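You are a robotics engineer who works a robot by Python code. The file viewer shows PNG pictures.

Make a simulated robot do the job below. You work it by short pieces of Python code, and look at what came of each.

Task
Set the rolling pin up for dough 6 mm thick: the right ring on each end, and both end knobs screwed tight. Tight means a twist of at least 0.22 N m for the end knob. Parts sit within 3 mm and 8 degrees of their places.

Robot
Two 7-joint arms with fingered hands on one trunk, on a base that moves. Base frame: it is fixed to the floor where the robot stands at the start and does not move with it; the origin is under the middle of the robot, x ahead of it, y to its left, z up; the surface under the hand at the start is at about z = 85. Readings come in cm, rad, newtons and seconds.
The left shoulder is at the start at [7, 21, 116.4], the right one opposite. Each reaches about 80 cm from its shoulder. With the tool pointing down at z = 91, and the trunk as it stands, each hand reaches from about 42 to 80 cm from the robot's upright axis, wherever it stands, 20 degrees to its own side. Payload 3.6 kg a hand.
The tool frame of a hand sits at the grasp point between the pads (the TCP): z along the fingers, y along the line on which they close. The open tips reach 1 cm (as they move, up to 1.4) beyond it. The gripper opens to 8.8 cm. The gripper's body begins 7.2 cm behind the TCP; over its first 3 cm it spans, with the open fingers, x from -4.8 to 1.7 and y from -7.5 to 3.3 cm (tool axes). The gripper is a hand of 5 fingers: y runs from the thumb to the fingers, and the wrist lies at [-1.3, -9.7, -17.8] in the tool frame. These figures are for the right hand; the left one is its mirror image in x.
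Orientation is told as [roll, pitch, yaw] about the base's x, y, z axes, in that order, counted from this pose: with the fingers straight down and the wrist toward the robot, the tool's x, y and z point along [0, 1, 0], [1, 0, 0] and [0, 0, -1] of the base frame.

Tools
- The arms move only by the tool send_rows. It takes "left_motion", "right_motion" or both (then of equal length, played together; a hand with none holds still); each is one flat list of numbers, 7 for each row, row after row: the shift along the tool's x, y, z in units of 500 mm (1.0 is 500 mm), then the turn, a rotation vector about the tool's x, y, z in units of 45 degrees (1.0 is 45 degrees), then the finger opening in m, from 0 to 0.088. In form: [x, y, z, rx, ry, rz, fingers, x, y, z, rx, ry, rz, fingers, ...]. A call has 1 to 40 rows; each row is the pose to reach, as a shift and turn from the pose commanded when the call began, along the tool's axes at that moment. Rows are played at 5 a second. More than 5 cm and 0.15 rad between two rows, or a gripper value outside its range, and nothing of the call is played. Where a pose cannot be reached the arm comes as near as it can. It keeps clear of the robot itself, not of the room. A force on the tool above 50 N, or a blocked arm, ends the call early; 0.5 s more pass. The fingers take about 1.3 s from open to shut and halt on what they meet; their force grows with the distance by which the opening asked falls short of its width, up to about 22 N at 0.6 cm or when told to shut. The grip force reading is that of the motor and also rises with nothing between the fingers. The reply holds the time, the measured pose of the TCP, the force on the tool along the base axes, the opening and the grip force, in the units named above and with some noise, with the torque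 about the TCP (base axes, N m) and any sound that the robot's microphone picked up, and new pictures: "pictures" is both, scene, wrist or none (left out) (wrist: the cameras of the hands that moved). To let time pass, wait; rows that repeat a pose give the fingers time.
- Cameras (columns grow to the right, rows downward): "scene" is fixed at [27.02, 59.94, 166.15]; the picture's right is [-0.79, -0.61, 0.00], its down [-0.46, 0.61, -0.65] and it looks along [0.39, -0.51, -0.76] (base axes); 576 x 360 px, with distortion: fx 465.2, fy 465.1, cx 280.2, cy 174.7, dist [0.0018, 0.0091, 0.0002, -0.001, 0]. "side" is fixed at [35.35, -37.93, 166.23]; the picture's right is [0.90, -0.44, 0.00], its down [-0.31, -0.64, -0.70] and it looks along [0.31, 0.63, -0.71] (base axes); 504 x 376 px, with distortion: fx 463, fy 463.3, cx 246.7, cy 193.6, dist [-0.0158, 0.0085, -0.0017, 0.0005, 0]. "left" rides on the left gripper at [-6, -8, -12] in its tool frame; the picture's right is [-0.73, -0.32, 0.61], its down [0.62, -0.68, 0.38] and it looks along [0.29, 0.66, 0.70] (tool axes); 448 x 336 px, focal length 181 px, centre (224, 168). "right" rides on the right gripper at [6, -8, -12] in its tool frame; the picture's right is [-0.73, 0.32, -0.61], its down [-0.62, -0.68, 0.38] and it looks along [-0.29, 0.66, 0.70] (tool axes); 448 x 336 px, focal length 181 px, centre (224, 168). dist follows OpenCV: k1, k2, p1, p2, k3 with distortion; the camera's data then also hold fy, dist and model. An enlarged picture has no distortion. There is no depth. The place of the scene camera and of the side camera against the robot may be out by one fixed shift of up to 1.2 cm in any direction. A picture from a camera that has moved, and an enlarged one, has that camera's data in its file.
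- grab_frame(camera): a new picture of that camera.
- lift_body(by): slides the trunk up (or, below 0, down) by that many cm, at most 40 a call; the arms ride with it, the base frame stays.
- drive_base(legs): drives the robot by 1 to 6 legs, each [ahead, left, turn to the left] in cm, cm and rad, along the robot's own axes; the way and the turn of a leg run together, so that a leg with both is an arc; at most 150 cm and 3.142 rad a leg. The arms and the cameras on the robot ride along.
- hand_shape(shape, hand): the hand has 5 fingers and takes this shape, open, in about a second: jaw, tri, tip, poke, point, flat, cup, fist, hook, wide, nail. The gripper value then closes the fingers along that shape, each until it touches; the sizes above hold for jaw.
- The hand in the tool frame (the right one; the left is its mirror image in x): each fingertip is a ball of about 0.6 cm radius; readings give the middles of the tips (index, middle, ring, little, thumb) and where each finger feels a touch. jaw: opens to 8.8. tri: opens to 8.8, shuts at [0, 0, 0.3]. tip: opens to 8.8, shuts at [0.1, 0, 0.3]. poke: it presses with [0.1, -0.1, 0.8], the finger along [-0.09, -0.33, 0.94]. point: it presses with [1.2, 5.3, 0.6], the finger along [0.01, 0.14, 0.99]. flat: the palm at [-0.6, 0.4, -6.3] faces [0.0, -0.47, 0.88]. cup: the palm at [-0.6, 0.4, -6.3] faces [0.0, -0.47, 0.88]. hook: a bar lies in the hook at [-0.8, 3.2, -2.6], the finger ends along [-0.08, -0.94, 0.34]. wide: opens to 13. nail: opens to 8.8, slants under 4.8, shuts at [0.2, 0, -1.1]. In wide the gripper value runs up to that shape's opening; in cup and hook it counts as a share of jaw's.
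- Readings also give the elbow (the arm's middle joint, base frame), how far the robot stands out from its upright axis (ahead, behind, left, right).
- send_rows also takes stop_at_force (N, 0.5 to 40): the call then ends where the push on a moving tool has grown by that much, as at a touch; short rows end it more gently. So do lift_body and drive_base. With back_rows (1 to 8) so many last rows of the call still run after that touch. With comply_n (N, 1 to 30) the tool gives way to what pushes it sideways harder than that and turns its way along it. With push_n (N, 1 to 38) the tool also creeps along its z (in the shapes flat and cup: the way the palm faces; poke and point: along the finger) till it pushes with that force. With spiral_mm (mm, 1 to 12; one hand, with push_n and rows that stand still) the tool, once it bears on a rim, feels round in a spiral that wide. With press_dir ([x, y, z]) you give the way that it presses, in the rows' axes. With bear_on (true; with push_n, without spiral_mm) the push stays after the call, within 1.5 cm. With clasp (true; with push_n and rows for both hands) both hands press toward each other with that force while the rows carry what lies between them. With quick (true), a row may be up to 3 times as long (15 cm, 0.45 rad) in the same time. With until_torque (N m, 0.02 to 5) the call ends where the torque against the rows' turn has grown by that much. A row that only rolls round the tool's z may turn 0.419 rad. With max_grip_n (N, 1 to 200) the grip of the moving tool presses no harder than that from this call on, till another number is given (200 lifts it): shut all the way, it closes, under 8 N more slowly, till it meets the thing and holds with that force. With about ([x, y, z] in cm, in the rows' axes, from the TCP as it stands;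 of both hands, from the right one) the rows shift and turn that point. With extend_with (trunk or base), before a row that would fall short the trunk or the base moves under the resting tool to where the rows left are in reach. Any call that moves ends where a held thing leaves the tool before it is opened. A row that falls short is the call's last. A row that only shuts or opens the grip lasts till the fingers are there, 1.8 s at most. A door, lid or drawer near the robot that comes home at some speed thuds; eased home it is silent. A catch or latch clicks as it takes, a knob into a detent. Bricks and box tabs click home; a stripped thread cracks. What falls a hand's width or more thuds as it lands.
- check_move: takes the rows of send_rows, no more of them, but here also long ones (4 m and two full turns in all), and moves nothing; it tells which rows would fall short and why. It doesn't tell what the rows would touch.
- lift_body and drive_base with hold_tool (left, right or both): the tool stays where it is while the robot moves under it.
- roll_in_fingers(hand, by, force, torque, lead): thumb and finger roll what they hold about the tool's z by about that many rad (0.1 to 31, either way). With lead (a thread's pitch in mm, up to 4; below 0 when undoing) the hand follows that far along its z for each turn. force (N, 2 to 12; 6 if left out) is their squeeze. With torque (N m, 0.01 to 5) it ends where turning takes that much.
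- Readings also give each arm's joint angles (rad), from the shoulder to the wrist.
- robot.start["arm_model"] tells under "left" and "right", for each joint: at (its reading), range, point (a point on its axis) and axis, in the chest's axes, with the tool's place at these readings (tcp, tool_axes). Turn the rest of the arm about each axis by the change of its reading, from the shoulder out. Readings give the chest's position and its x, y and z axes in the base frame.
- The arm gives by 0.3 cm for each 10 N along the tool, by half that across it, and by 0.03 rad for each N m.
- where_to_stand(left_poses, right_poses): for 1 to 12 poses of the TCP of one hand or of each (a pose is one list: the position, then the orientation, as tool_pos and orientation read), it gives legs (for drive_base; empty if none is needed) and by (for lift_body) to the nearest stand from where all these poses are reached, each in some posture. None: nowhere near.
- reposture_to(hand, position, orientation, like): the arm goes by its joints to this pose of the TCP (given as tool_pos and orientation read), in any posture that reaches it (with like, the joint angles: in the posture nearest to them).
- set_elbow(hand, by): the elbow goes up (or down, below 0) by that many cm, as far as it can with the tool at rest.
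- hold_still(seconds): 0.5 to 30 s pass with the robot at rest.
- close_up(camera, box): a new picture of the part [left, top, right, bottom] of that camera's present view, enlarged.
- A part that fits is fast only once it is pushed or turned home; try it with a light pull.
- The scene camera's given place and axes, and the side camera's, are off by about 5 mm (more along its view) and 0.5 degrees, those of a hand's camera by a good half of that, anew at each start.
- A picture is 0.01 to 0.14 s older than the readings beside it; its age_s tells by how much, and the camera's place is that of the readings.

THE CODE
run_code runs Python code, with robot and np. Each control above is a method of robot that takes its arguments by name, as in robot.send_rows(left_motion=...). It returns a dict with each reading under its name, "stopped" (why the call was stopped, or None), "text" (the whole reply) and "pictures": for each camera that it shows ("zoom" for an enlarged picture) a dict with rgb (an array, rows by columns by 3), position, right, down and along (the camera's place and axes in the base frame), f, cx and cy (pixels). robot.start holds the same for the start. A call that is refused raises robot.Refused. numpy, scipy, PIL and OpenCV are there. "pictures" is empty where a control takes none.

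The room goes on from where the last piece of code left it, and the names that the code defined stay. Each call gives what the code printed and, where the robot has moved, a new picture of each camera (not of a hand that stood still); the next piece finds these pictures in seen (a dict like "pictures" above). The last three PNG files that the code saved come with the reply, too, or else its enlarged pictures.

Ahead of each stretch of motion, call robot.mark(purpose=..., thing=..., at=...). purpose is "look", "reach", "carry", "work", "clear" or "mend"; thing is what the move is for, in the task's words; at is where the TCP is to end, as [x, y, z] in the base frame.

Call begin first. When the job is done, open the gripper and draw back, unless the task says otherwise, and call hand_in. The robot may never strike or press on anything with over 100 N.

Request:
begin()

```text
The code runs in /workdir/runs/start0.
time_s: 0.0
left_tool_pos: [48.67, 29.54, 116.12]
left_orientation: [0.0, 0.001, 0.0]
left_contact_force: [-0.6, -0.4, -0.2]
left_wrist_torque: [0.01, 0.03, 0.0]
left_opening: 8.77
left_grip_force: 0.0
left_shape: jaw
left_fingertips: [[-0.55, 4.84, 0.16], [0.99, 4.97, 0.33], [2.3, 4.93, 0.01], [3.62, 4.86, -1.64], [-0.09, -4.97, 0.04]]
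left_joint angles: [-0.161, 2.244, 0.386, 1.99, 1.829, -0.925, 0.73]
left_elbow: [12.78, 44.28, 135.62]
right_tool_pos: [56.75, -14.24, 108.91]
right_orientation: [0.0, 0.0, 0.0]
right_contact_force: [-0.8, -0.1, 0.0]
right_wrist_torque: [0.01, -0.01, -0.04]
right_opening: 8.78
right_grip_force: 0.1
right_shape: jaw
right_fingertips: [[0.55, 4.87, 0.19], [-0.89, 5.05, 0.3], [-2.23, 5.02, -0.08], [-3.62, 4.87, -1.69], [0.03, -5.1, 0.14]]
right_joint angles: [1.845, 0.745, -1.597, 1.815, -1.909, 1.372, -2.033]
right_elbow: [30.48, -39.8, 123.04]
trunk travel left (down, up): [-70.0, 24.0]
robot x, y, heading: [-0.18, 0.01, 0.002]
stands out: [63.1, 26.7, 52.3, 46.0]
chest position: [0.28, 0.21, 116.43]
chest axes: [[1.0, 0.0, -0.0026], [0.0, 1.0, -0.0004], [0.0026, 0.0004, 1.0]]
at 0 s; pictures: scene, right, left, side
```

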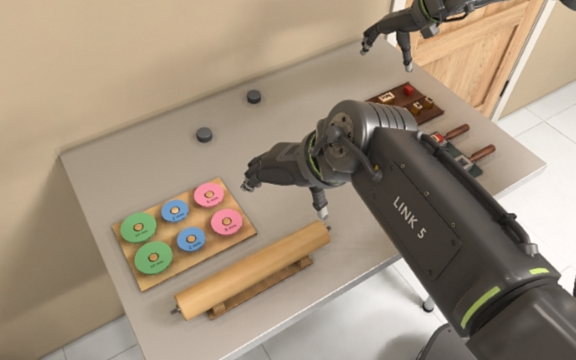

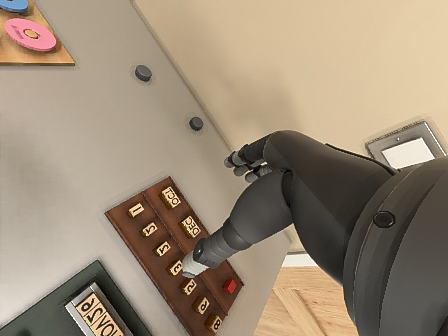

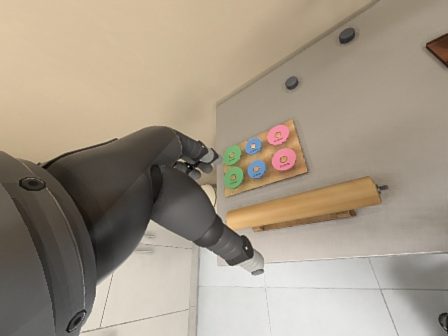

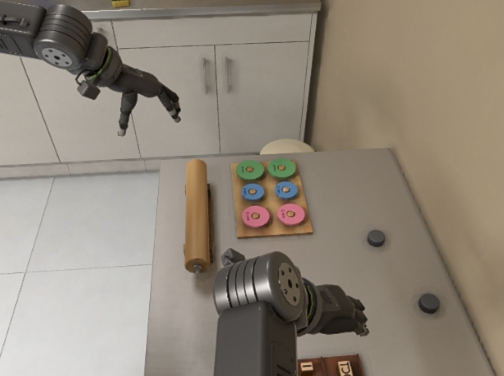

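```python
from PIL import Image
import json
def save(p,name,s=1):
    im=Image.fromarray(p['rgb'].astype('uint8'))
    if s!=1: im=im.resize((im.width*s,im.height*s),Image.LANCZOS)
    im.save(name)
print({k:v for k,v in robot.start.items() if k not in('pictures','text')})
for k,p in robot.start['pictures'].items(): print(k,{a:b for a,b in p.items() if a!='rgb'})
z1=robot.close_up(camera='scene',box=[105,170,265,290])
z2=robot.close_up(camera='side',box=[220,145,330,245])
z3=robot.close_up(camera='scene',box=[160,205,345,335])
print({a:b for a,b in z1['pictures']['zoom'].items() if a!='rgb'}, z1['pictures']['zoom']['rgb'].shape)
```

```text
{'stopped': None, 'time_s': 0.0, 'left_tool_pos': [48.67, 29.54, 116.12], 'left_orientation': [0.0, 0.001, 0.0], 'left_contact_force': [-0.6, -0.4, -0.2], 'left_wrist_torque': [0.01, 0.03, 0.0], 'left_opening': 8.77, 'left_grip_force': 0.0, 'left_shape': 'jaw', 'left_fingertips': [[-0.55, 4.84, 0.16], [0.99, 4.97, 0.33], [2.3, 4.93, 0.01], [3.62, 4.86, -1.64], [-0.09, -4.97, 0.04]], 'left_joint angles': [-0.161, 2.244, 0.386, 1.99, 1.829, -0.925, 0.73], 'left_elbow': [12.78, 44.28, 135.62], 'right_tool_pos': [56.75, -14.24, 108.91], 'right_orientation': [0.0, 0.0, 0.0], 'right_contact_force': [-0.8, -0.1, 0.0], 'right_wrist_torque': [0.01, -0.01, -0.04], 'right_opening': 8.78, 'right_grip_force': 0.1, 'right_shape': 'jaw', 'right_fingertips': [[0.55, 4.87, 0.19], [-0.89, 5.05, 0.3], [-2.23, 5.02, -0.08], [-3.62, 4.87, -1.69], [0.03, -5.1, 0.14]], 'right_joint angles': [1.845, 0.745, -1.597, 1.815, -1.909, 1.372, -2.033], 'right_elbow': [30.48, -39.8, 123.04], 'trunk travel left (down, up)': [-70.0, 24.0], 'robot x, y, heading': [-0.18, 0.01, 0.002], 'stands out': [63.1, 26.7, 52.3, 46.0], 'chest position': [0.28, 0.21, 116.43], 'chest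 axes': [[1.0, 0.0, -0.0026], [0.0, 1.0, -0.0004], [0.0026, 0.0004, 1.0]], 'arm_model': {'left': {'at': [-0.16109, 2.24484, 0.38537, 1.98985, 1.82858, -0.9245, 0.73007], 'range': [[-1.15192, 2.96706], [-0.40143, 2.56563], [-2.56563, 2.56563], [0.03491, 2.51327], [-2.86234, 2.86234], [-1.41372, 1.41372], [-3.00197, 3.00197]], 'point': [[6.7, 14.19, 0.04], [6.7, 20.98, 0.04], [7.61, 28.17, 5.72], [12.52, 44.26, 19.38], [21.73, 41.1, 20.07], [38.33, 30.56, 17.7], [41.66, 30.56, 13.32]], 'axis': [[0.0, -1.0, -0.0004], [0.9875, 0.0001, -0.1579], [-0.0985, -0.781, -0.6167], [0.2568, 0.5787, -0.774], [-0.8381, 0.5322, 0.1198], [-0.5308, -0.7451, -0.4039], [-0.6051, -0.0005, 0.7962]], 'slides': [False, False, False, False, False, False, False], 'tcp': [48.09, 29.31, -0.05], 'tool_axes': [[-0.0003, 1.0, 0.0004], [1.0, 0.0003, 0.0041], [0.0041, 0.0004, -1.0]]}, 'right': {'at': [1.84499, 0.74491, -1.59645, 1.81462, -1.90922, 1.37131, -2.03401], 'range': [[-1.15192, 2.96706], [-0.40143, 2.56563], [-2.56563, 2.56563], [0.03491, 2.51327], [-2.86234, 2.86234], [-1.41372, 1.41372], [-3.00197, 3.00197]], 'point': [[6.7, -14.29, 0.03], [6.7, -21.08, 0.02], [13.21, -27.32, 1.87], [30.32, -39.74, 6.64], [37.14, -32.96, 8.33], [46.42, -15.6, 10.46], [49.75, -15.6, 6.08]], 'axis': [[0.0, -1.0, -0.0004], [0.2732, 0.0004, -0.962], [0.7072, -0.678, 0.2006], [-0.2564, 0.0184, 0.9664], [0.4686, 0.8768, 0.1076], [-0.7123, 0.447, -0.5411], [0.6051, 0.0003, -0.7962]], 'slides': [False, False, False, False, False, False, False], 'tcp': [56.18, -14.33, -7.29], 'tool_axes': [[0.0, 1.0, 0.0005], [1.0, 0.0, 0.0041], [0.0041, 0.0005, -1.0]]}}}
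scene {'position': array([ 27.02,  59.94, 166.15]), 'right': array([-0.7941, -0.6078,  0.    ]), 'down': array([-0.4638,  0.606 , -0.6462]), 'along': array([ 0.3928, -0.5132, -0.7631]), 'f': 465.2, 'cx': 280.2, 'cy': 174.7, 'fy': 465.1, 'dist': array([ 0.0018,  0.0091,  0.0002, -0.001 ,  0.    ]), 'model': 'radial', 'age_s': 0.137}
right {'position': array([ 48.77,  -8.29, 120.78]), 'right': array([ 0.3239, -0.7257,  0.6071]), 'down': array([-0.6824, -0.6236, -0.3813]), 'along': array([ 0.6553, -0.2908, -0.6972]), 'f': 181.3, 'cx': 224.0, 'cy': 168.0, 'age_s': 0.106}
left {'position': array([ 40.64,  23.48, 127.94]), 'right': array([-0.3235, -0.7264, -0.6064]), 'down': array([-0.6819,  0.6233, -0.3827]), 'along': array([ 0.656 ,  0.2897, -0.697 ]), 'f': 181.3, 'cx': 224.0, 'cy': 168.0, 'age_s': 0.113}
side {'position': array([ 35.35, -37.93, 166.23]), 'right': array([ 0.8995, -0.4369,  0.    ]), 'down': array([-0.3118, -0.6419, -0.7005]), 'along': array([ 0.306 ,  0.6301, -0.7136]), 'f': 463.0, 'cx': 246.7, 'cy': 193.6, 'fy': 463.3, 'dist': array([-0.0158,  0.0085, -0.0017,  0.0005,  0.    ]), 'model': 'radial', 'age_s': 0.12}
{'position': array([ 27.02,  59.94, 166.15]), 'right': array([-0.7941, -0.6078,  0.    ]), 'down': array([-0.4638,  0.606 , -0.6462]), 'along': array([ 0.3928, -0.5132, -0.7631]), 'f': 1389.8, 'cx': 571.8, 'cy': 13.8, 'age_s': 0.137} (358, 576, 3)
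at 0 s; pictures: 002_zoom.png, 003_zoom.png, 004_zoom.png
```

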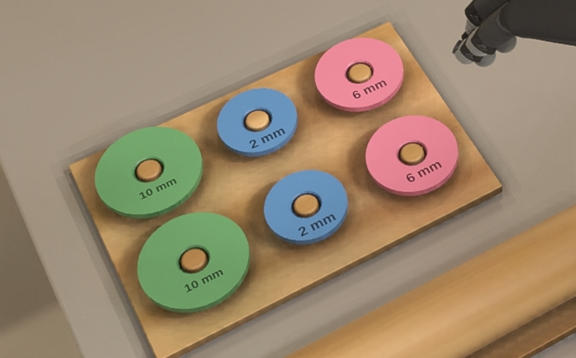

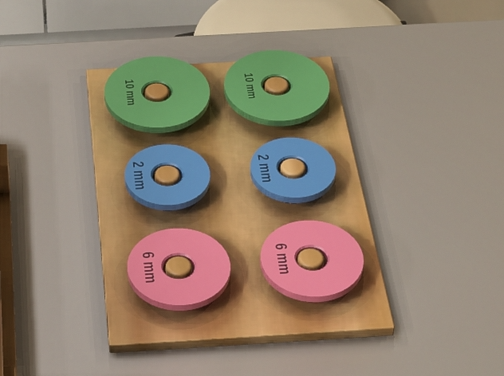

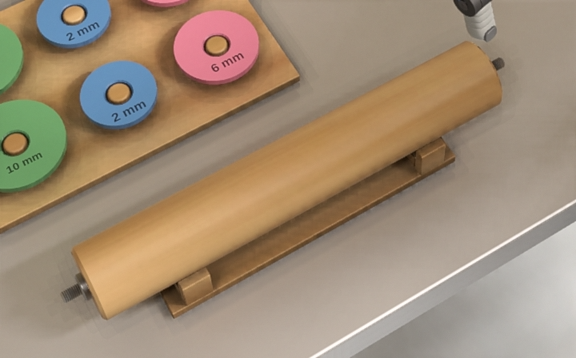

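```python
Z={}
def zoom(cam,box,name=None):
    r=robot.close_up(camera=cam,box=box); p=r['pictures']['zoom']
    if name: Z[name]=p
    return p
a=zoom('scene',[155,280,225,330],'sL')
b=zoom('scene',[290,205,360,255],'sR')
c=zoom('side',[165,235,235,290],'dR')
for p in (a,b,c): print({k:v for k,v in p.items() if k in('f','cx','cy')},p['rgb'].shape)
```

```text
{'f': 3333.1, 'cx': 933.3, 'cy': -753.9} (358, 576, 3)
{'f': 3338.6, 'cx': -34.0, 'cy': -217.9} (358, 576, 3)
{'f': 3155.9, 'cx': 570.8, 'cy': -282.2} (376, 504, 3)
at 0 s; pictures: 005_zoom.png, 006_zoom.png, 007_zoom.png
```

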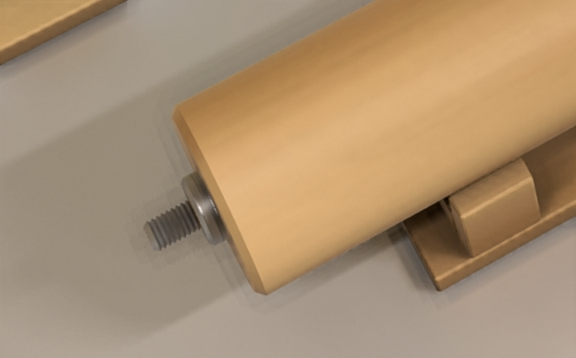

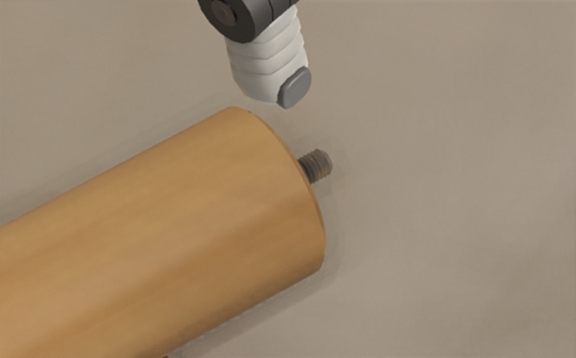

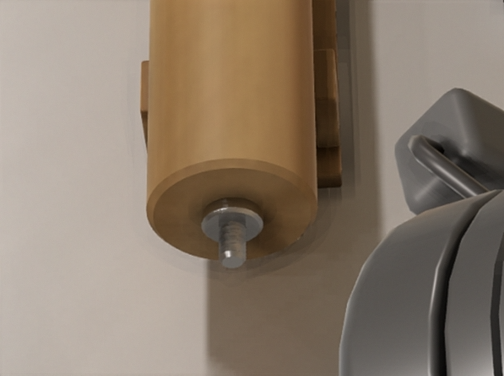

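```python
a=zoom('scene',[180,80,280,150],'sK')
b=zoom('side',[355,220,455,325],'dK')
c=zoom('side',[165,145,235,200],'dL')
for p in (a,b,c): print({k:v for k,v in p.items() if k in('f','cx','cy')},p['rgb'].shape)
```

```text
{'f': 2380.8, 'cx': 544.5, 'cy': 484.6} (358, 576, 3)
{'f': 1649.2, 'cx': -313.6, 'cy': -94.2} (376, 504, 3)
{'f': 3170.1, 'cx': 571.9, 'cy': 332.4} (376, 504, 3)
at 0 s; pictures: 008_zoom.png, 009_zoom.png, 010_zoom.png
```

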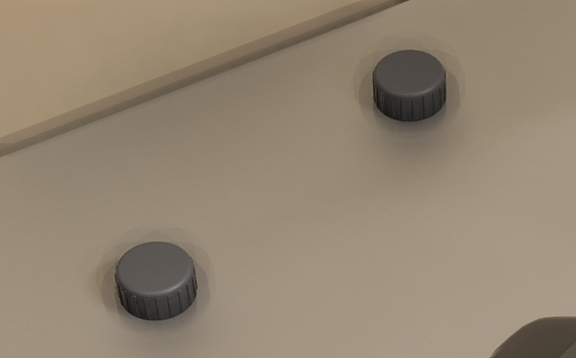

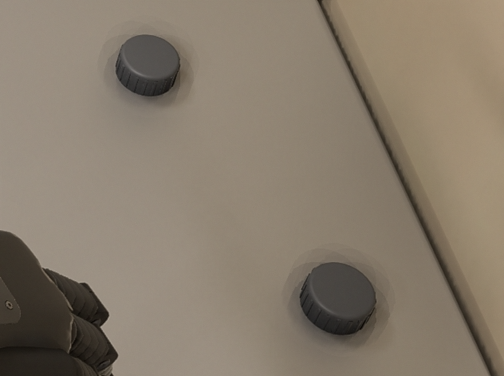

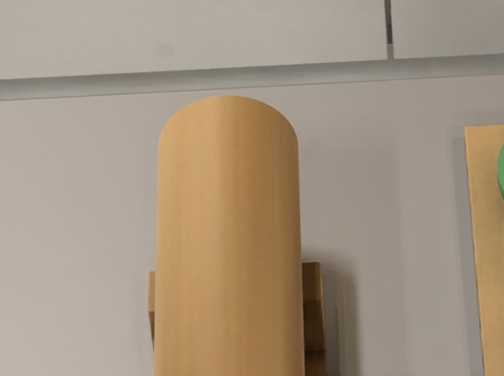

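```python
import cv2
from scipy.spatial.transform import Rotation as Rot
np.set_printoptions(precision=3,suppress=True,linewidth=150)
def ray(p,u,v):
    fy=p.get('fy',p['f'])
    if 'dist' in p:
        K=np.array([[p['f'],0,p['cx']],[0,fy,p['cy']],[0,0,1]])
        x,y=cv2.undistortPoints(np.array([[[u,v]]],float),K,np.array(p['dist'],float))[0,0]
    else: x,y=(u-p['cx'])/p['f'],(v-p['cy'])/fy
    d=np.array(p['right'])*x+np.array(p['down'])*y+np.array(p['along'])
    return np.array(p['position'],float),d/np.linalg.norm(d)
def tri(*obs):
    A=np.zeros((3,3));b=np.zeros(3);R=[ray(*o) for o in obs]
    for o,d in R:
        M=np.eye(3)-np.outer(d,d);A+=M;b+=M@o
    X=np.linalg.solve(A,b)
    return X,[float(np.round(np.linalg.norm(np.cross(X-o,d)),2)) for o,d in R]
def onz(p,u,v,z):
    o,d=ray(p,u,v);return o+d*(z-o[2])/d[2]
def proj(p,X):
    X=np.atleast_2d(X)-np.array(p['position'])
    c=np.stack([X@np.array(p['right']),X@np.array(p['down']),X@np.array(p['along'])],1)
    x,y=c[:,0]/c[:,2],c[:,1]/c[:,2]
    if 'dist' in p:
        k1,k2,p1,p2,k3=p['dist'];r2=x*x+y*y;g=1+k1*r2+k2*r2*r2+k3*r2**3
        x,y=x*g+2*p1*x*y+p2*(r2+2*x*x),y*g+p1*(r2+2*y*y)+2*p2*x*y
    return np.stack([p['cx']+p['f']*x,p['cy']+p.get('fy',p['f'])*y],1)
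Z['z1']=z1['pictures']['zoom'];Z['z2']=z2['pictures']['zoom'];Z['z3']=z3['pictures']['zoom']
print('knob1',tri((Z['sK'],156,267),(Z['dK'],148,57)))
print('knob2',tri((Z['sK'],409,73),(Z['dK'],338,290)))
print('peg near',tri((Z['z1'],412,152),(Z['z2'],179,266)))
print('peg far',tri((Z['z1'],359,72),(Z['z2'],312,258)))
print('peg blue near',tri((Z['z1'],306,205),(Z['z2'],167,174)))
print('peg blue far',tri((Z['z1'],258,120),(Z['z2'],293,167)))
print('peg green near',tri((Z['z1'],193,259),(Z['z2'],157,91)))
print('peg green far',tri((Z['z1'],149,168),(Z['z2'],276,85)))
print('board corner',tri((Z['z1'],502,186),(Z['z2'],109,345)))
print('board corner',tri((Z['z1'],390,22),(Z['z2'],394,328)))
print('board corner',tri((Z['z1'],69,166),(Z['z2'],331,57)))
print('stud R',tri((Z['sR'],326,161),(Z['dR'],232,258)))
S=robot.start['pictures']
print('table corner',tri((S['scene'],60,155),(S['side'],391,149)))
for k in S: save(S[k],f's_{k}.png',3)
```

```text
knob1 (array([89.458,  7.687, 87.55 ]), [0.48, 0.48])
knob2 (array([ 88.801, -10.162,  87.61 ]), [0.55, 0.55])
peg near (array([67.899, 23.906, 88.238]), [0.32, 0.32])
peg far (array([75.451, 21.047, 88.184]), [0.35, 0.35])
peg blue near (array([70.712, 31.256, 88.147]), [0.29, 0.29])
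peg blue far (array([78.183, 28.334, 88.155]), [0.3, 0.3])
peg green near (array([73.596, 38.546, 88.104]), [0.3, 0.3])
peg green far (array([81.014, 35.593, 88.184]), [0.37, 0.37])
board corner (array([62.104, 21.481, 86.531]), [0.32, 0.32])
board corner (array([77.915, 15.334, 86.49 ]), [0.35, 0.35])
board corner (array([86.895, 38.228, 86.273]), [0.33, 0.33])
stud R (array([49.814, 13.752, 90.368]), [0.26, 0.26])
table corner (array([113.414,  32.21 ,  84.933]), [0.36, 0.36])
at 0 s; pictures: s_right.png, s_left.png, s_side.png
```

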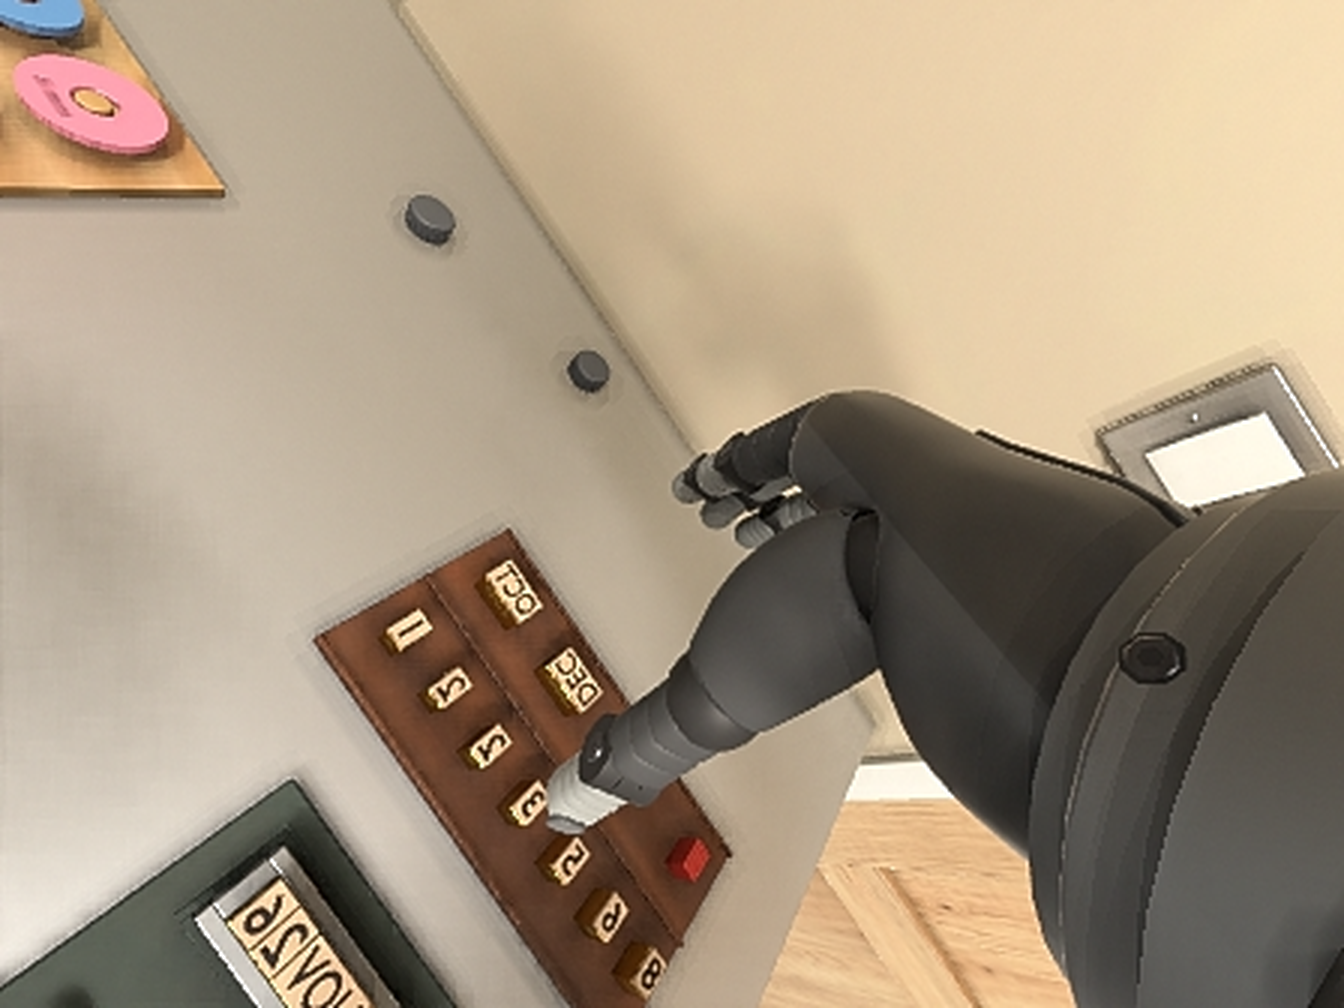

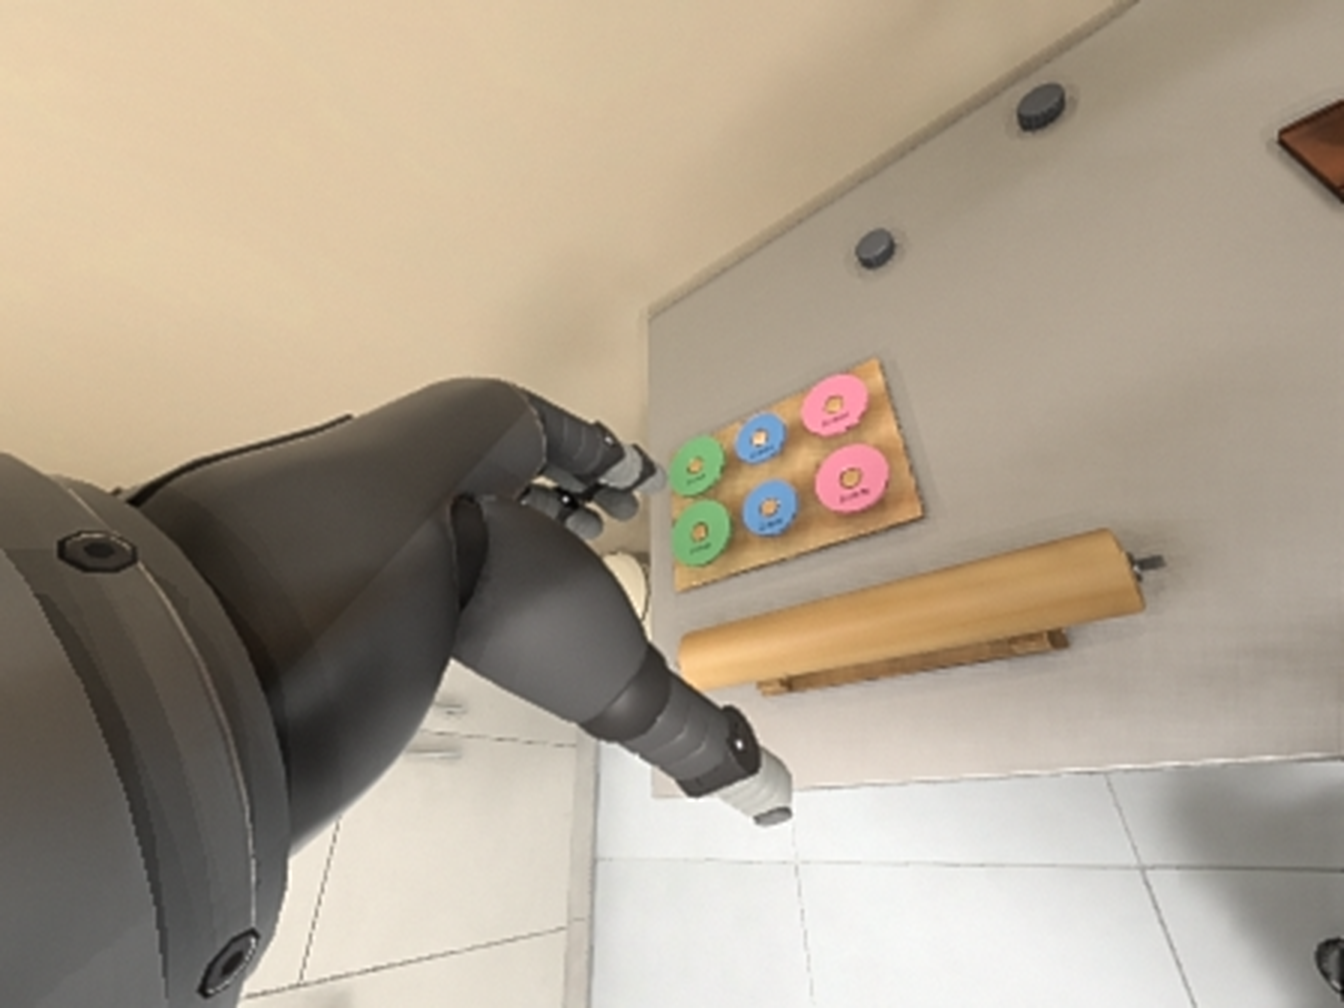

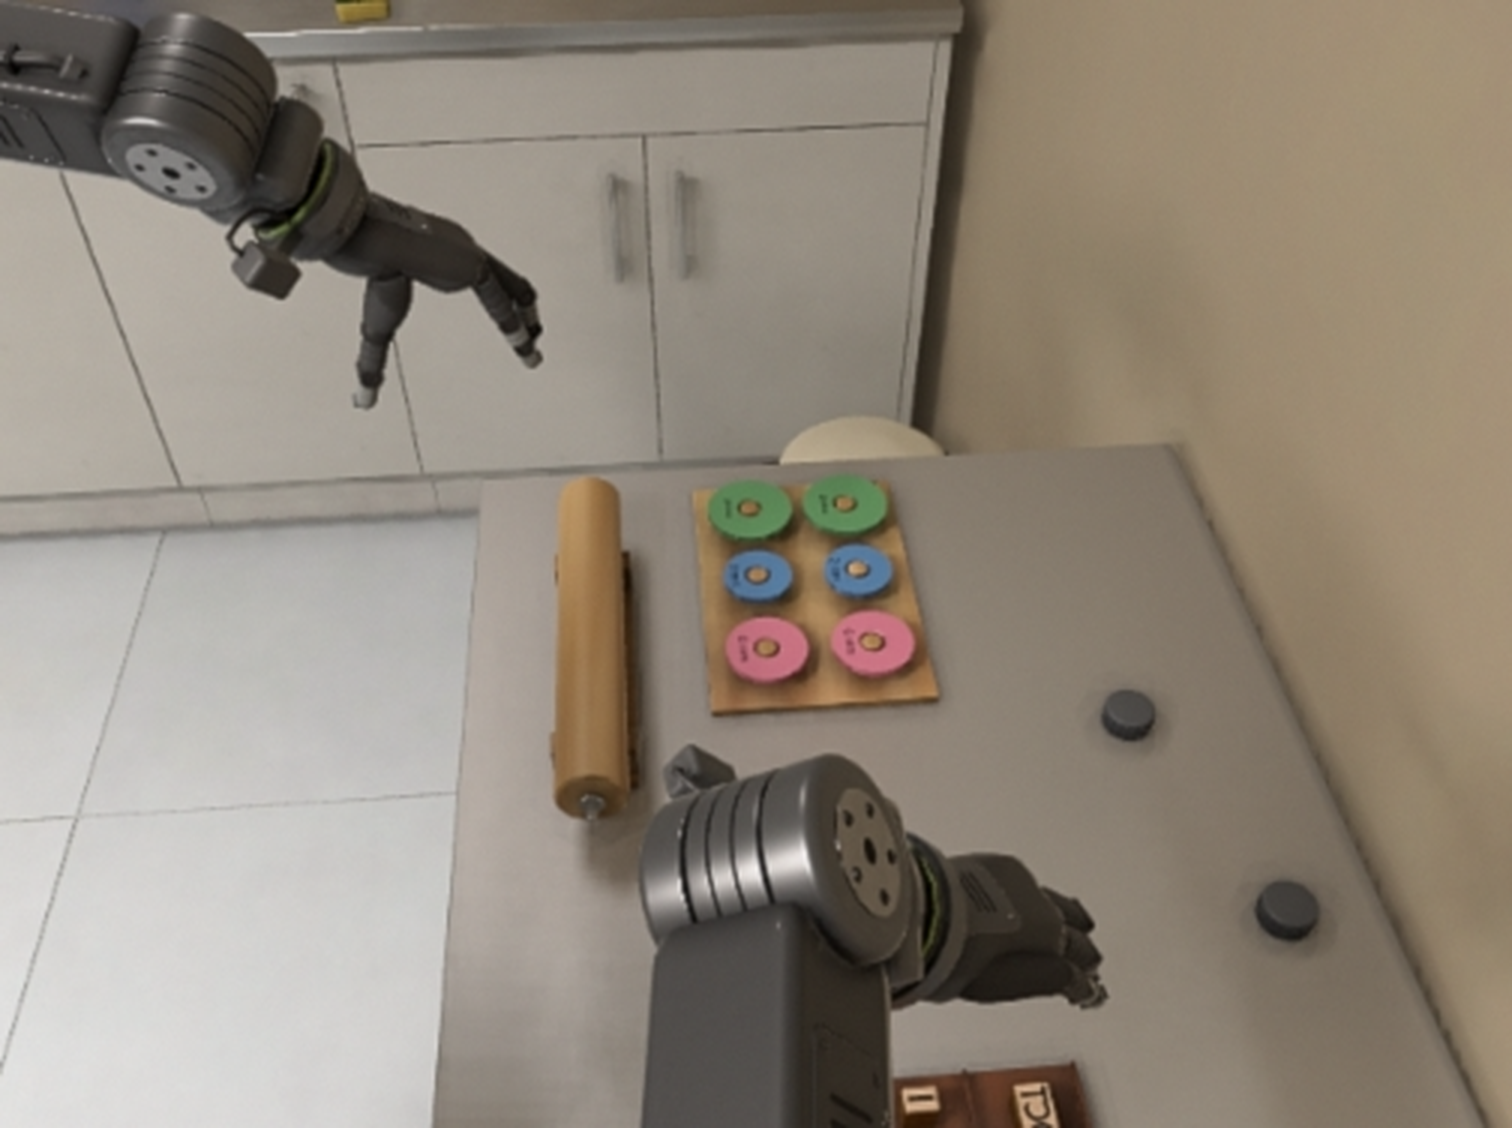

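```python
zt=85.4
for n,(c,u,v) in dict(fl_side=('side',160.5,160.5),front_side=('side',144.5,375),bl=('side',391,149),back=('side',492,375),
   sc_bl=('scene',60,155),sc_left=('scene',143,358),sc_front=('scene',222,358),sc_fr=('scene',546,165),sc_br=('scene',362,40)).items():
    print(n,onz(S[c],u,v,zt))
for n,(c,u,v) in dict(leg=('scene',427,305),cab1=('side',0,179),cab2=('side',155,171),base=('scene',408,355),base2=('scene',440,328)).items():
    print(n,onz(S[c],u,v,0))
save(S['scene'],'s_scene.png',3)
zoom('scene',[380,240,576,360]);
```

```text
fl_side [54.924 54.321 85.4  ]
front_side [34.021  0.824 85.4  ]
bl [112.467  31.56   85.4  ]
back [ 89.414 -26.179  85.4  ]
sc_bl [113.446  32.304  85.4  ]
sc_left [62.26 52.32 85.4 ]
sc_front [51.568 44.166 85.4  ]
sc_fr [ 21.494 -34.127  85.4  ]
sc_br [ 81.34  -51.628  85.4  ]
leg [ 29.164 -34.276   0.   ]
cab1 [ -4.479 174.48    0.   ]
cab2 [ 70.312 145.066   0.   ]
base [ 26.18  -13.089   0.   ]
base2 [ 21.424 -28.992  -0.   ]
at 0 s; pictures: s_scene.png
```

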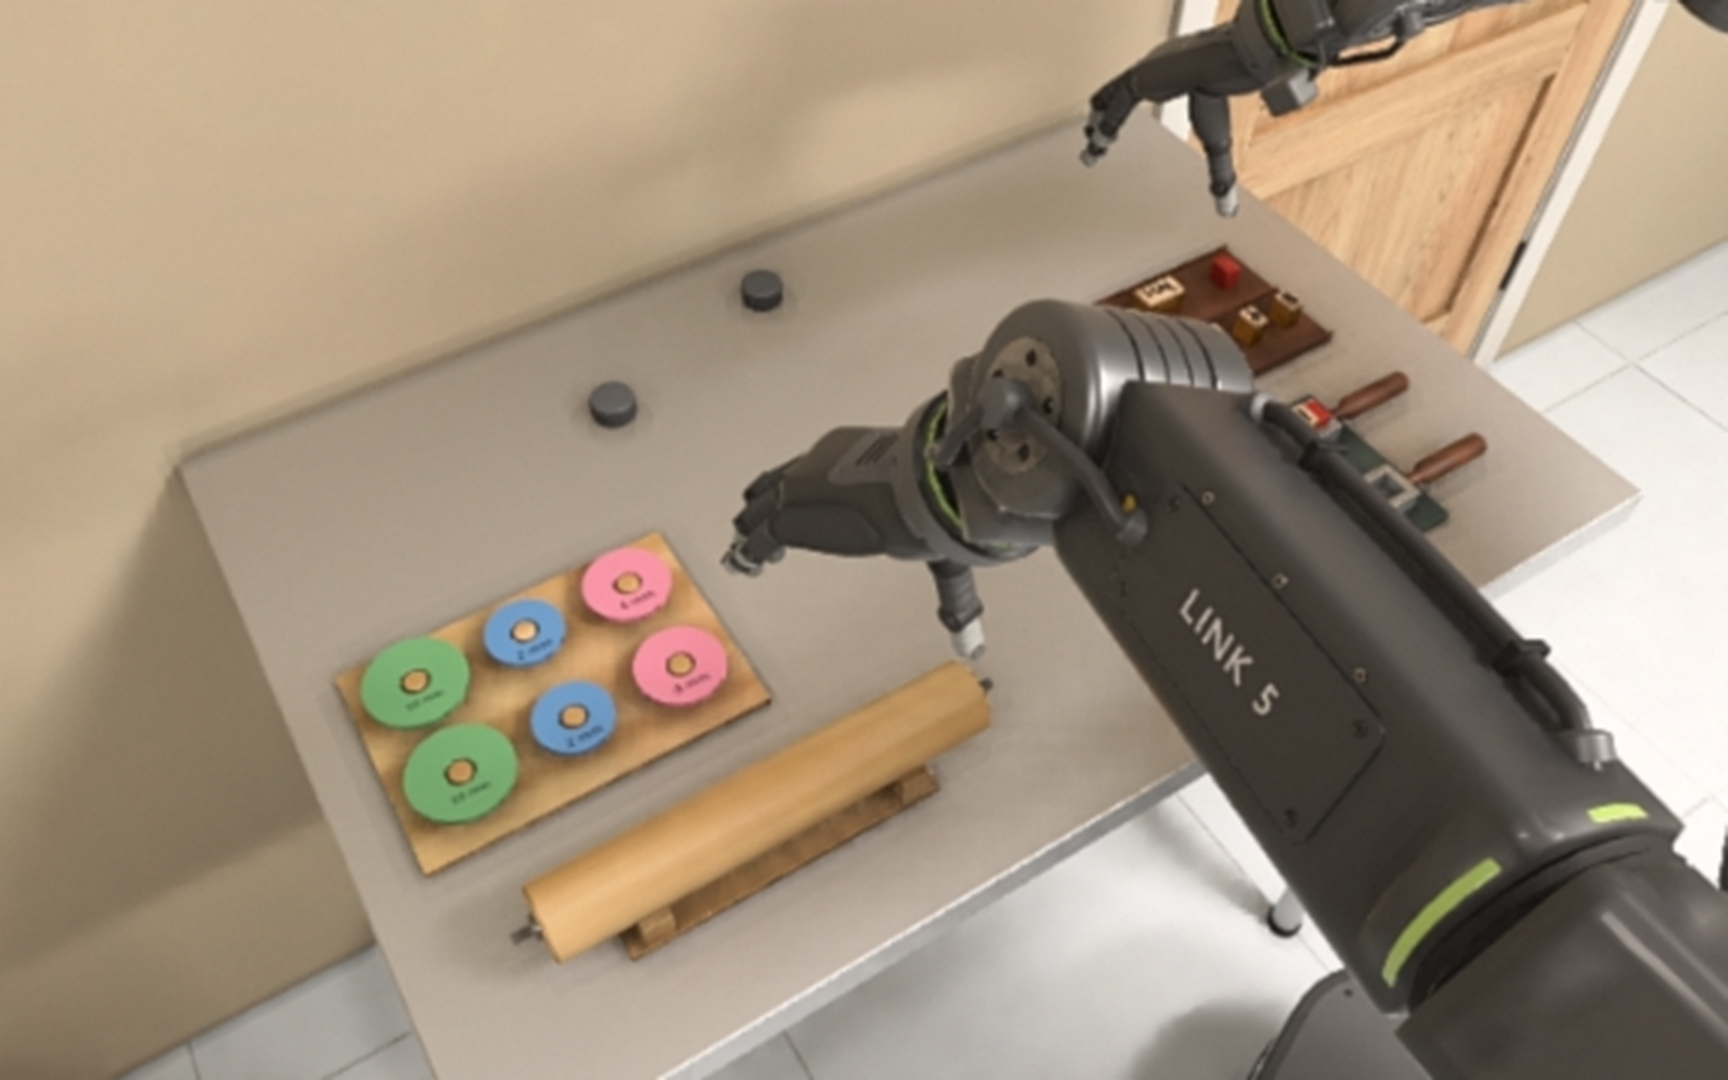

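```python
from scipy.optimize import least_squares
AM=robot.start['arm_model']
R0=np.array([[0,1,0],[1,0,0],[0,0,-1]],float).T
def ori2R(o): return Rot.from_euler('xyz',o).as_matrix()@R0
def R2ori(R): return Rot.from_matrix(R@R0.T).as_euler('xyz')
def rotm(a,t):
    a=np.asarray(a,float);a=a/np.linalg.norm(a);K=np.array([[0,-a[2],a[1]],[a[2],0,-a[0]],[-a[1],a[0],0]])
    return np.eye(3)+np.sin(t)*K+(1-np.cos(t))*K@K
def fk(h,q,full=False):
    m=AM[h];R=np.eye(3);t=np.zeros(3);pts=[];axs=[]
    for i in range(7):
        p=np.array(m['point'][i]);pts.append(R@p+t);axs.append(R@np.array(m['axis'][i]))
        Ri=rotm(m['axis'][i],q[i]-m['at'][i]);t=R@(p-Ri@p)+t;R=R@Ri
    P=R@np.array(m['tcp'])+t;RR=R@np.array(m['tool_axes']).T
    return (P,RR,np.array(pts),np.array(axs)) if full else (P,RR)
def ik(h,P,R,q0,it=60,marg=0.05):
    lo,hi=np.array(AM[h]['range']).T;q=np.clip(np.array(q0,float),lo+marg,hi-marg)
    for k in range(it):
        p,r,pts,axs=fk(h,q,True)
        e=np.r_[(P-p)/30,Rot.from_matrix(R@r.T).as_rotvec()]
        if np.linalg.norm(e)<1e-3: break
        J=np.r_[np.cross(axs,p-pts).T/30,axs.T]
        w=np.ones(7)
        for _ in range(3):
            Jw=J*w;dq=w*(Jw.T@np.linalg.solve(Jw@Jw.T+2e-3*np.eye(6),e))
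            bad=((q<=lo+marg+1e-6)&(dq<0))|((q>=hi-marg-1e-6)&(dq>0))
            if not bad.any():break
            w[bad]=0
        dq*=min(1,0.4/max(1e-9,abs(dq).max()));q=np.clip(q+dq,lo+marg,hi-marg)
    return q,np.linalg.norm(e)
th=np.radians(-21.2);EU=np.array([np.cos(th),np.sin(th),0]);EV=np.array([-np.sin(th),np.cos(th),0]);EZ=np.array([0,0,1.])
T=np.stack([EU,EV,EZ],1)
def uv(X): return np.asarray(X)@T
def W(u,v,z): return T@np.array([u,v,z],float)
for n,X in dict(k1=[89.458,7.687,87.55],k2=[88.801,-10.162,87.61],rn=[67.899,23.906,88.238],rf=[75.451,21.047,88.184],gn=[73.596,38.546,88.104],gf=[81.014,35.593,88.184],stud=[49.814,13.752,90.368],
  fl=[54.924,54.321,85.4],fr=[21.494,-34.127,85.4],f2=[34.021,0.824,85.4],f3=[51.568,44.166,85.4],bl=[113,32,85],leg=[29.164,-34.276,0],cab=[70.3,145,0]).items(): print(n,uv(X))
print('studL',uv(onz(Z['sL'],153,236,90.37)))
print(uv(onz(Z['z3'],175,318,85.4)),uv(onz(Z['z3'],456,161,85.4)))
```

```text
k1 [80.624 39.517 87.55 ]
k2 [86.466 22.638 87.61 ]
rn [54.659 46.842 88.238]
rf [62.734 46.908 88.184]
gn [54.676 62.551 88.104]
gf [62.66  62.481 88.184]
stud [41.47  30.835 90.368]
fl [31.563 70.507 85.4  ]
fr [ 32.381 -24.045  85.4  ]
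f2 [31.421 13.071 85.4  ]
f3 [32.107 59.825 85.4  ]
bl [93.781 70.698 85.   ]
leg [ 39.585 -21.41    0.   ]
cab [ 13.107 160.609   0.   ]
studL [41.616 64.183 90.37 ]
[39.03  58.437 85.4  ] [39.075 36.322 85.4  ]
at 0 s; pictures: none, as the robot has not moved
```

```python
zoom('left',[215,105,325,205],'l_board');zoom('left',[330,160,410,230],'l_end');zoom('left',[270,15,370,100],'l_knob');
```

```text
at 0 s; pictures: 012_zoom.png, 013_zoom.png, 014_zoom.png
```

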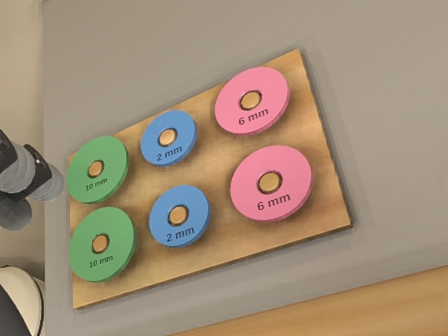

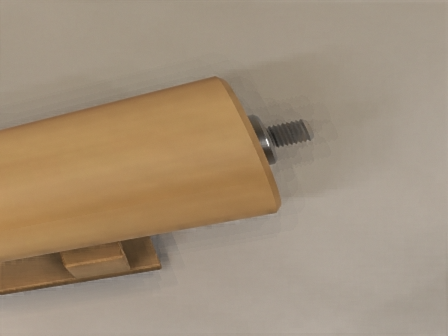

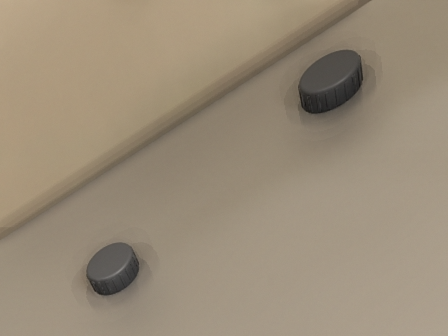

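```python
zoom('right',[0,0,100,75],'r_board');zoom('right',[120,55,220,135],'r_knob');
```

```text
at 0 s; pictures: 015_zoom.png, 016_zoom.png
```

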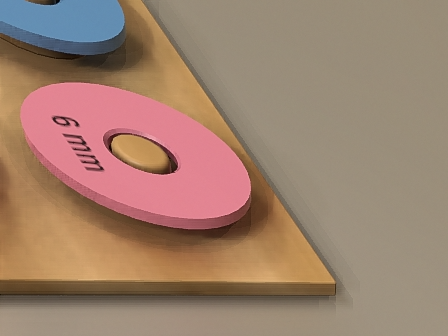

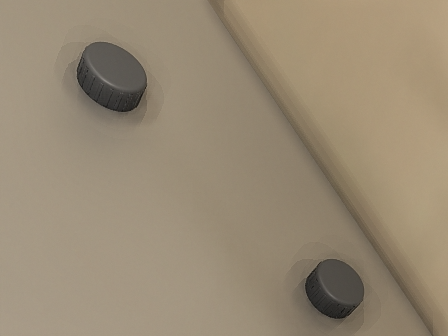

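```python
CAMOF={'z1':'scene','z3':'scene','sL':'scene','sR':'scene','sK':'scene','z2':'side','dR':'side','dK':'side','dL':'side','l_board':'left','l_end':'left','l_knob':'left','r_board':'right','r_knob':'right','scene0':'scene','side0':'side','left0':'left','right0':'right'}
for k in S: Z[k+'0']=S[k]
OBS=[('k1','sK',156,267),('k1','dK',148,57),('k1','l_knob',110.5,261),('k1','r_knob',115.5,67),
('k2','sK',409,73),('k2','dK',338,290),('k2','l_knob',330.5,71.5),('k2','r_knob',339,281.5),
('rn','z1',412,152),('rn','z2',179,266),('rn','l_board',269.5,181.5),
('rf','z1',359,72),('rf','z2',312,258),('rf','l_board',250.5,99.5),('rf','r_board',142,152),
('bn','z1',306,205),('bn','z2',167,174),('bn','l_board',178,215.5),
('bf','z1',258,120),('bf','z2',293,167),('bf','l_board',168,136.5),
('gn','z1',193,259),('gn','z2',157,91),('gn','l_board',100,243),
('gf','z1',149,168),('gf','z2',276,85),('gf','l_board',96,168.5),
('c1','z1',502,186),('c1','z2',109,345),('c1','l_board',352,224),
('c2','z1',390,22),('c2','z2',394,328),('c2','l_board',299,48),('c2','r_board',336,281),
('c3','z1',69,166),('c3','z2',331,57),
('sR','sR',326,160),('sR','dR',232,259),('sR','l_end',309,129)]
CAMS=['scene','side','left','right']
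def corr(p,c):
    R=np.stack([p['right'],p['down'],p['along']],1).astype(float)
    U,_,Vt=np.linalg.svd(R);R=U@Vt
    q=dict(p);q['position']=np.array(p['position'])+R@c[:3];R2=R@Rot.from_rotvec(c[3:]).as_matrix()
    q['right'],q['down'],q['along']=R2.T
    return q
def BA(OBS,extra=None,verbose=True):
    names=sorted({o[0] for o in OBS})
    X0=[tri(*[(Z[o[1]],o[2],o[3]) for o in OBS if o[0]==n])[0] for n in names]
    pics=sorted({o[1] for o in OBS})
    def unpack(x): return {c:x[6*i:6*i+6] for i,c in enumerate(CAMS)},x[24:27],dict(zip(names,x[27:].reshape(-1,3)))
    def res(x):
        C,sh,P=unpack(x);r=[]
        cp={k:corr(Z[k],C[CAMOF[k]]) for k in pics}
        for o in OBS:
            n,k,u,v=o[:4]
            sig=np.hypot(1.2,Z[k]['f']*(0.0012 if CAMOF[k] in('left','right') else 0.0002))*(o[4] if len(o)>4 else 1)
            r+=list((proj(cp[k],P[n])[0]-[u,v])/sig)
        for c in CAMS:
            if c in('scene','side'):
                R=np.stack([S[c]['right'],S[c]['down'],S[c]['along']],1)
                r+=list((C[c][:3]-R.T@sh)/[.35,.35,.6])+list(C[c][3:]/np.radians(.35))
            else: r+=list(C[c][:3]/[.2,.2,.3])+list(C[c][3:]/np.radians(.25))
        r+=list(sh/.55)
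        for g in (['rn','rf','bn','bf','gn','gf'],['k1','k2'],['c1','c2','c3']):
            z=np.array([P[n][2] for n in g]);r+=list((z-z.mean())/0.03)
        if extra: r+=list(extra(C,P))
        return np.array(r)
    s=least_squares(res,np.r_[np.zeros(27),np.ravel(X0)],loss='soft_l1')
    C,sh,P=unpack(s.x)
    if verbose:
        for c in CAMS: print(c,C[c][:3],np.degrees(C[c][3:]))
        print('shift',sh,'cost',s.cost)
        for n in names: print(n,uv(P[n]))
        rr=s.fun[:2*len(OBS)].reshape(-1,2)
        print([(o[:2],np.round(r,1)) for o,r in zip(OBS,rr) if abs(r).max()>1.8])
    return C,P
CAL,PT=BA(OBS)
def cz(k): return corr(Z[k],CAL[CAMOF[k]])
```

```text
scene [-0.298  0.756  0.541] [-0.442  0.324  0.339]
side [-0.3    0.236  0.545] [ 0.035 -0.062  0.114]
left [0.053 0.057 0.046] [-0.286 -0.045 -0.263]
right [ 0.146 -0.055 -0.092] [0.131 0.18  0.032]
shift [-0.06   0.344 -0.58 ] cost 7.489763265992445
bf [62.034 55.023 87.28 ]
bn [54.011 55.114 87.28 ]
c1 [49.493 42.94  85.525]
c2 [66.473 42.842 85.524]
c3 [66.563 67.303 85.52 ]
gf [62.078 62.82  87.284]
gn [54.095 62.923 87.282]
k1 [79.994 39.78  86.448]
k2 [85.772 22.86  86.441]
rf [62.083 47.251 87.273]
rn [54.035 47.278 87.281]
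sR [40.804 31.345 89.301]
[]
at 0 s; pictures: none, as the robot has not moved
```

```python
from PIL import ImageDraw
def circle(c,n,r,N=72):
    n=np.asarray(n,float);n=n/np.linalg.norm(n);a=np.cross(n,[0.3,0.2,1.]);a/=np.linalg.norm(a);b=np.cross(n,a)
    t=np.linspace(0,2*np.pi,N+1);return np.asarray(c)+r*(np.outer(np.cos(t),a)+np.outer(np.sin(t),b))
def overlay(p,curves,s=2,col=(0,255,0)):
    im=Image.fromarray(p['rgb'].astype('uint8'));im=im.resize((im.width*s,im.height*s),Image.BICUBIC);d=ImageDraw.Draw(im)
    for c in curves:
        q=(proj(p,c)+0.5)*s-0.5
        if len(q)==1: d.ellipse([q[0,0]-2,q[0,1]-2,q[0,0]+2,q[0,1]+2],outline=(255,0,0))
        else:
            for x,y in q: d.point((x,y),fill=col);d.point((x+1,y),fill=col)
    return im
def sheet(ims,name,cols=2):
    w=max(i.width for i in ims);h=max(i.height for i in ims);n=len(ims)
    o=Image.new('RGB',(w*min(cols,n),h*((n+cols-1)//cols)))
    for k,i in enumerate(ims): o.paste(i,(w*(k%cols),h*(k//cols)))
    o.save(name)
# silhouette points of the barrel
sil=[('sL',200,91),('sL',360,5),('sL',290,283),('sL',570,130),('sR',5,222),('sR',200,120),('sR',300,281),('sR',180,349),
('dR',150,20),('dR',147,190),('dR',312,20),('dR',317,190),('dL',159,160),('dL',155,360),('dL',298,160),('dL',303,360),
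('l_end',5,128),('l_end',200,80),('l_end',5,260),('l_end',260,216)]
def resc(x):
    a=W(x[0],32,x[1]);b=W(x[2],63,x[3]);n=(b-a)/np.linalg.norm(b-a);r=[]
    for k,u,v in sil:
        o,d=ray(cz(k),u,v);m=np.cross(d,n);m/=np.linalg.norm(m);r.append(abs(m@(o-a))-x[4])
    return r
s=least_squares(resc,[40.8,89.3,40.8,89.3,2.5]);print(s.x,np.round(s.fun,2))
def online(p,u,v,a,n):
    o,d=ray(p,u,v);t=np.linalg.lstsq(np.stack([n,-d],1),o-a,rcond=None)[0];return a+n*t[0]
a=W(s.x[0],32,s.x[1]);b=W(s.x[2],63,s.x[3]);n=(b-a)/np.linalg.norm(b-a)
print('tipL',uv(online(cz('sL'),152,236,a,n)),'collarL',uv(online(cz('sL'),200,211,a,n)),'faceL',uv(online(cz('sL'),217,202,a,n)))
print('tipR',uv(online(cz('l_end'),309,129,a,n)),uv(online(cz('dR'),232,259,a,n)),'collarR',uv(online(cz('l_end'),267,139,a,n)),uv(online(cz('dR'),232,222,a,n)))
def ax(v): return a+n*(v-32)
def pinc(vt,vc,vf,sg): return [circle(ax(vt),n,.4),circle(ax(vc),n,.85),circle(ax(vf),n,2.3),circle(ax(vf+sg*.2),n,2.5)]
cv=pinc(31.3,32.6,33.0,1)+pinc(64.5,63.3,62.9,-1)
sheet([overlay(cz(k),cv) for k in('sL','sR','dR','l_end')],'o1.png')
cv=[]
for k in('rn','rf'): cv+=[circle(PT[k]+[0,0,.1],EZ,3.1,120),circle(PT[k]+[0,0,.1],EZ,.95),circle(PT[k]+[0,0,-.4],EZ,3.1,120)]
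for k in('k1','k2'): cv+=[circle(PT[k],EZ,1.7),circle(PT[k]-[0,0,1.5],EZ,1.7)]
sheet([overlay(cz(k),cv) for k in('z2','r_board','sK','r_knob')],'o2.png')
```

```text
[40.821 89.286 40.946 89.403  2.5  ] [ 0.    0.05  0.02  0.04  0.02  0.01  0.    0.05  0.   -0.   -0.01  0.   -0.04 -0.03 -0.03 -0.05  0.02 -0.01 -0.05  0.01]
tipL [40.952 64.544 89.408] collarL [40.947 63.322 89.404] faceL [40.945 62.884 89.402]
tipR [40.819 31.349 89.284] [40.819 31.357 89.284] collarR [40.823 32.536 89.288] [40.824 32.66  89.289]
at 0 s; pictures: none, as the robot has not moved
```

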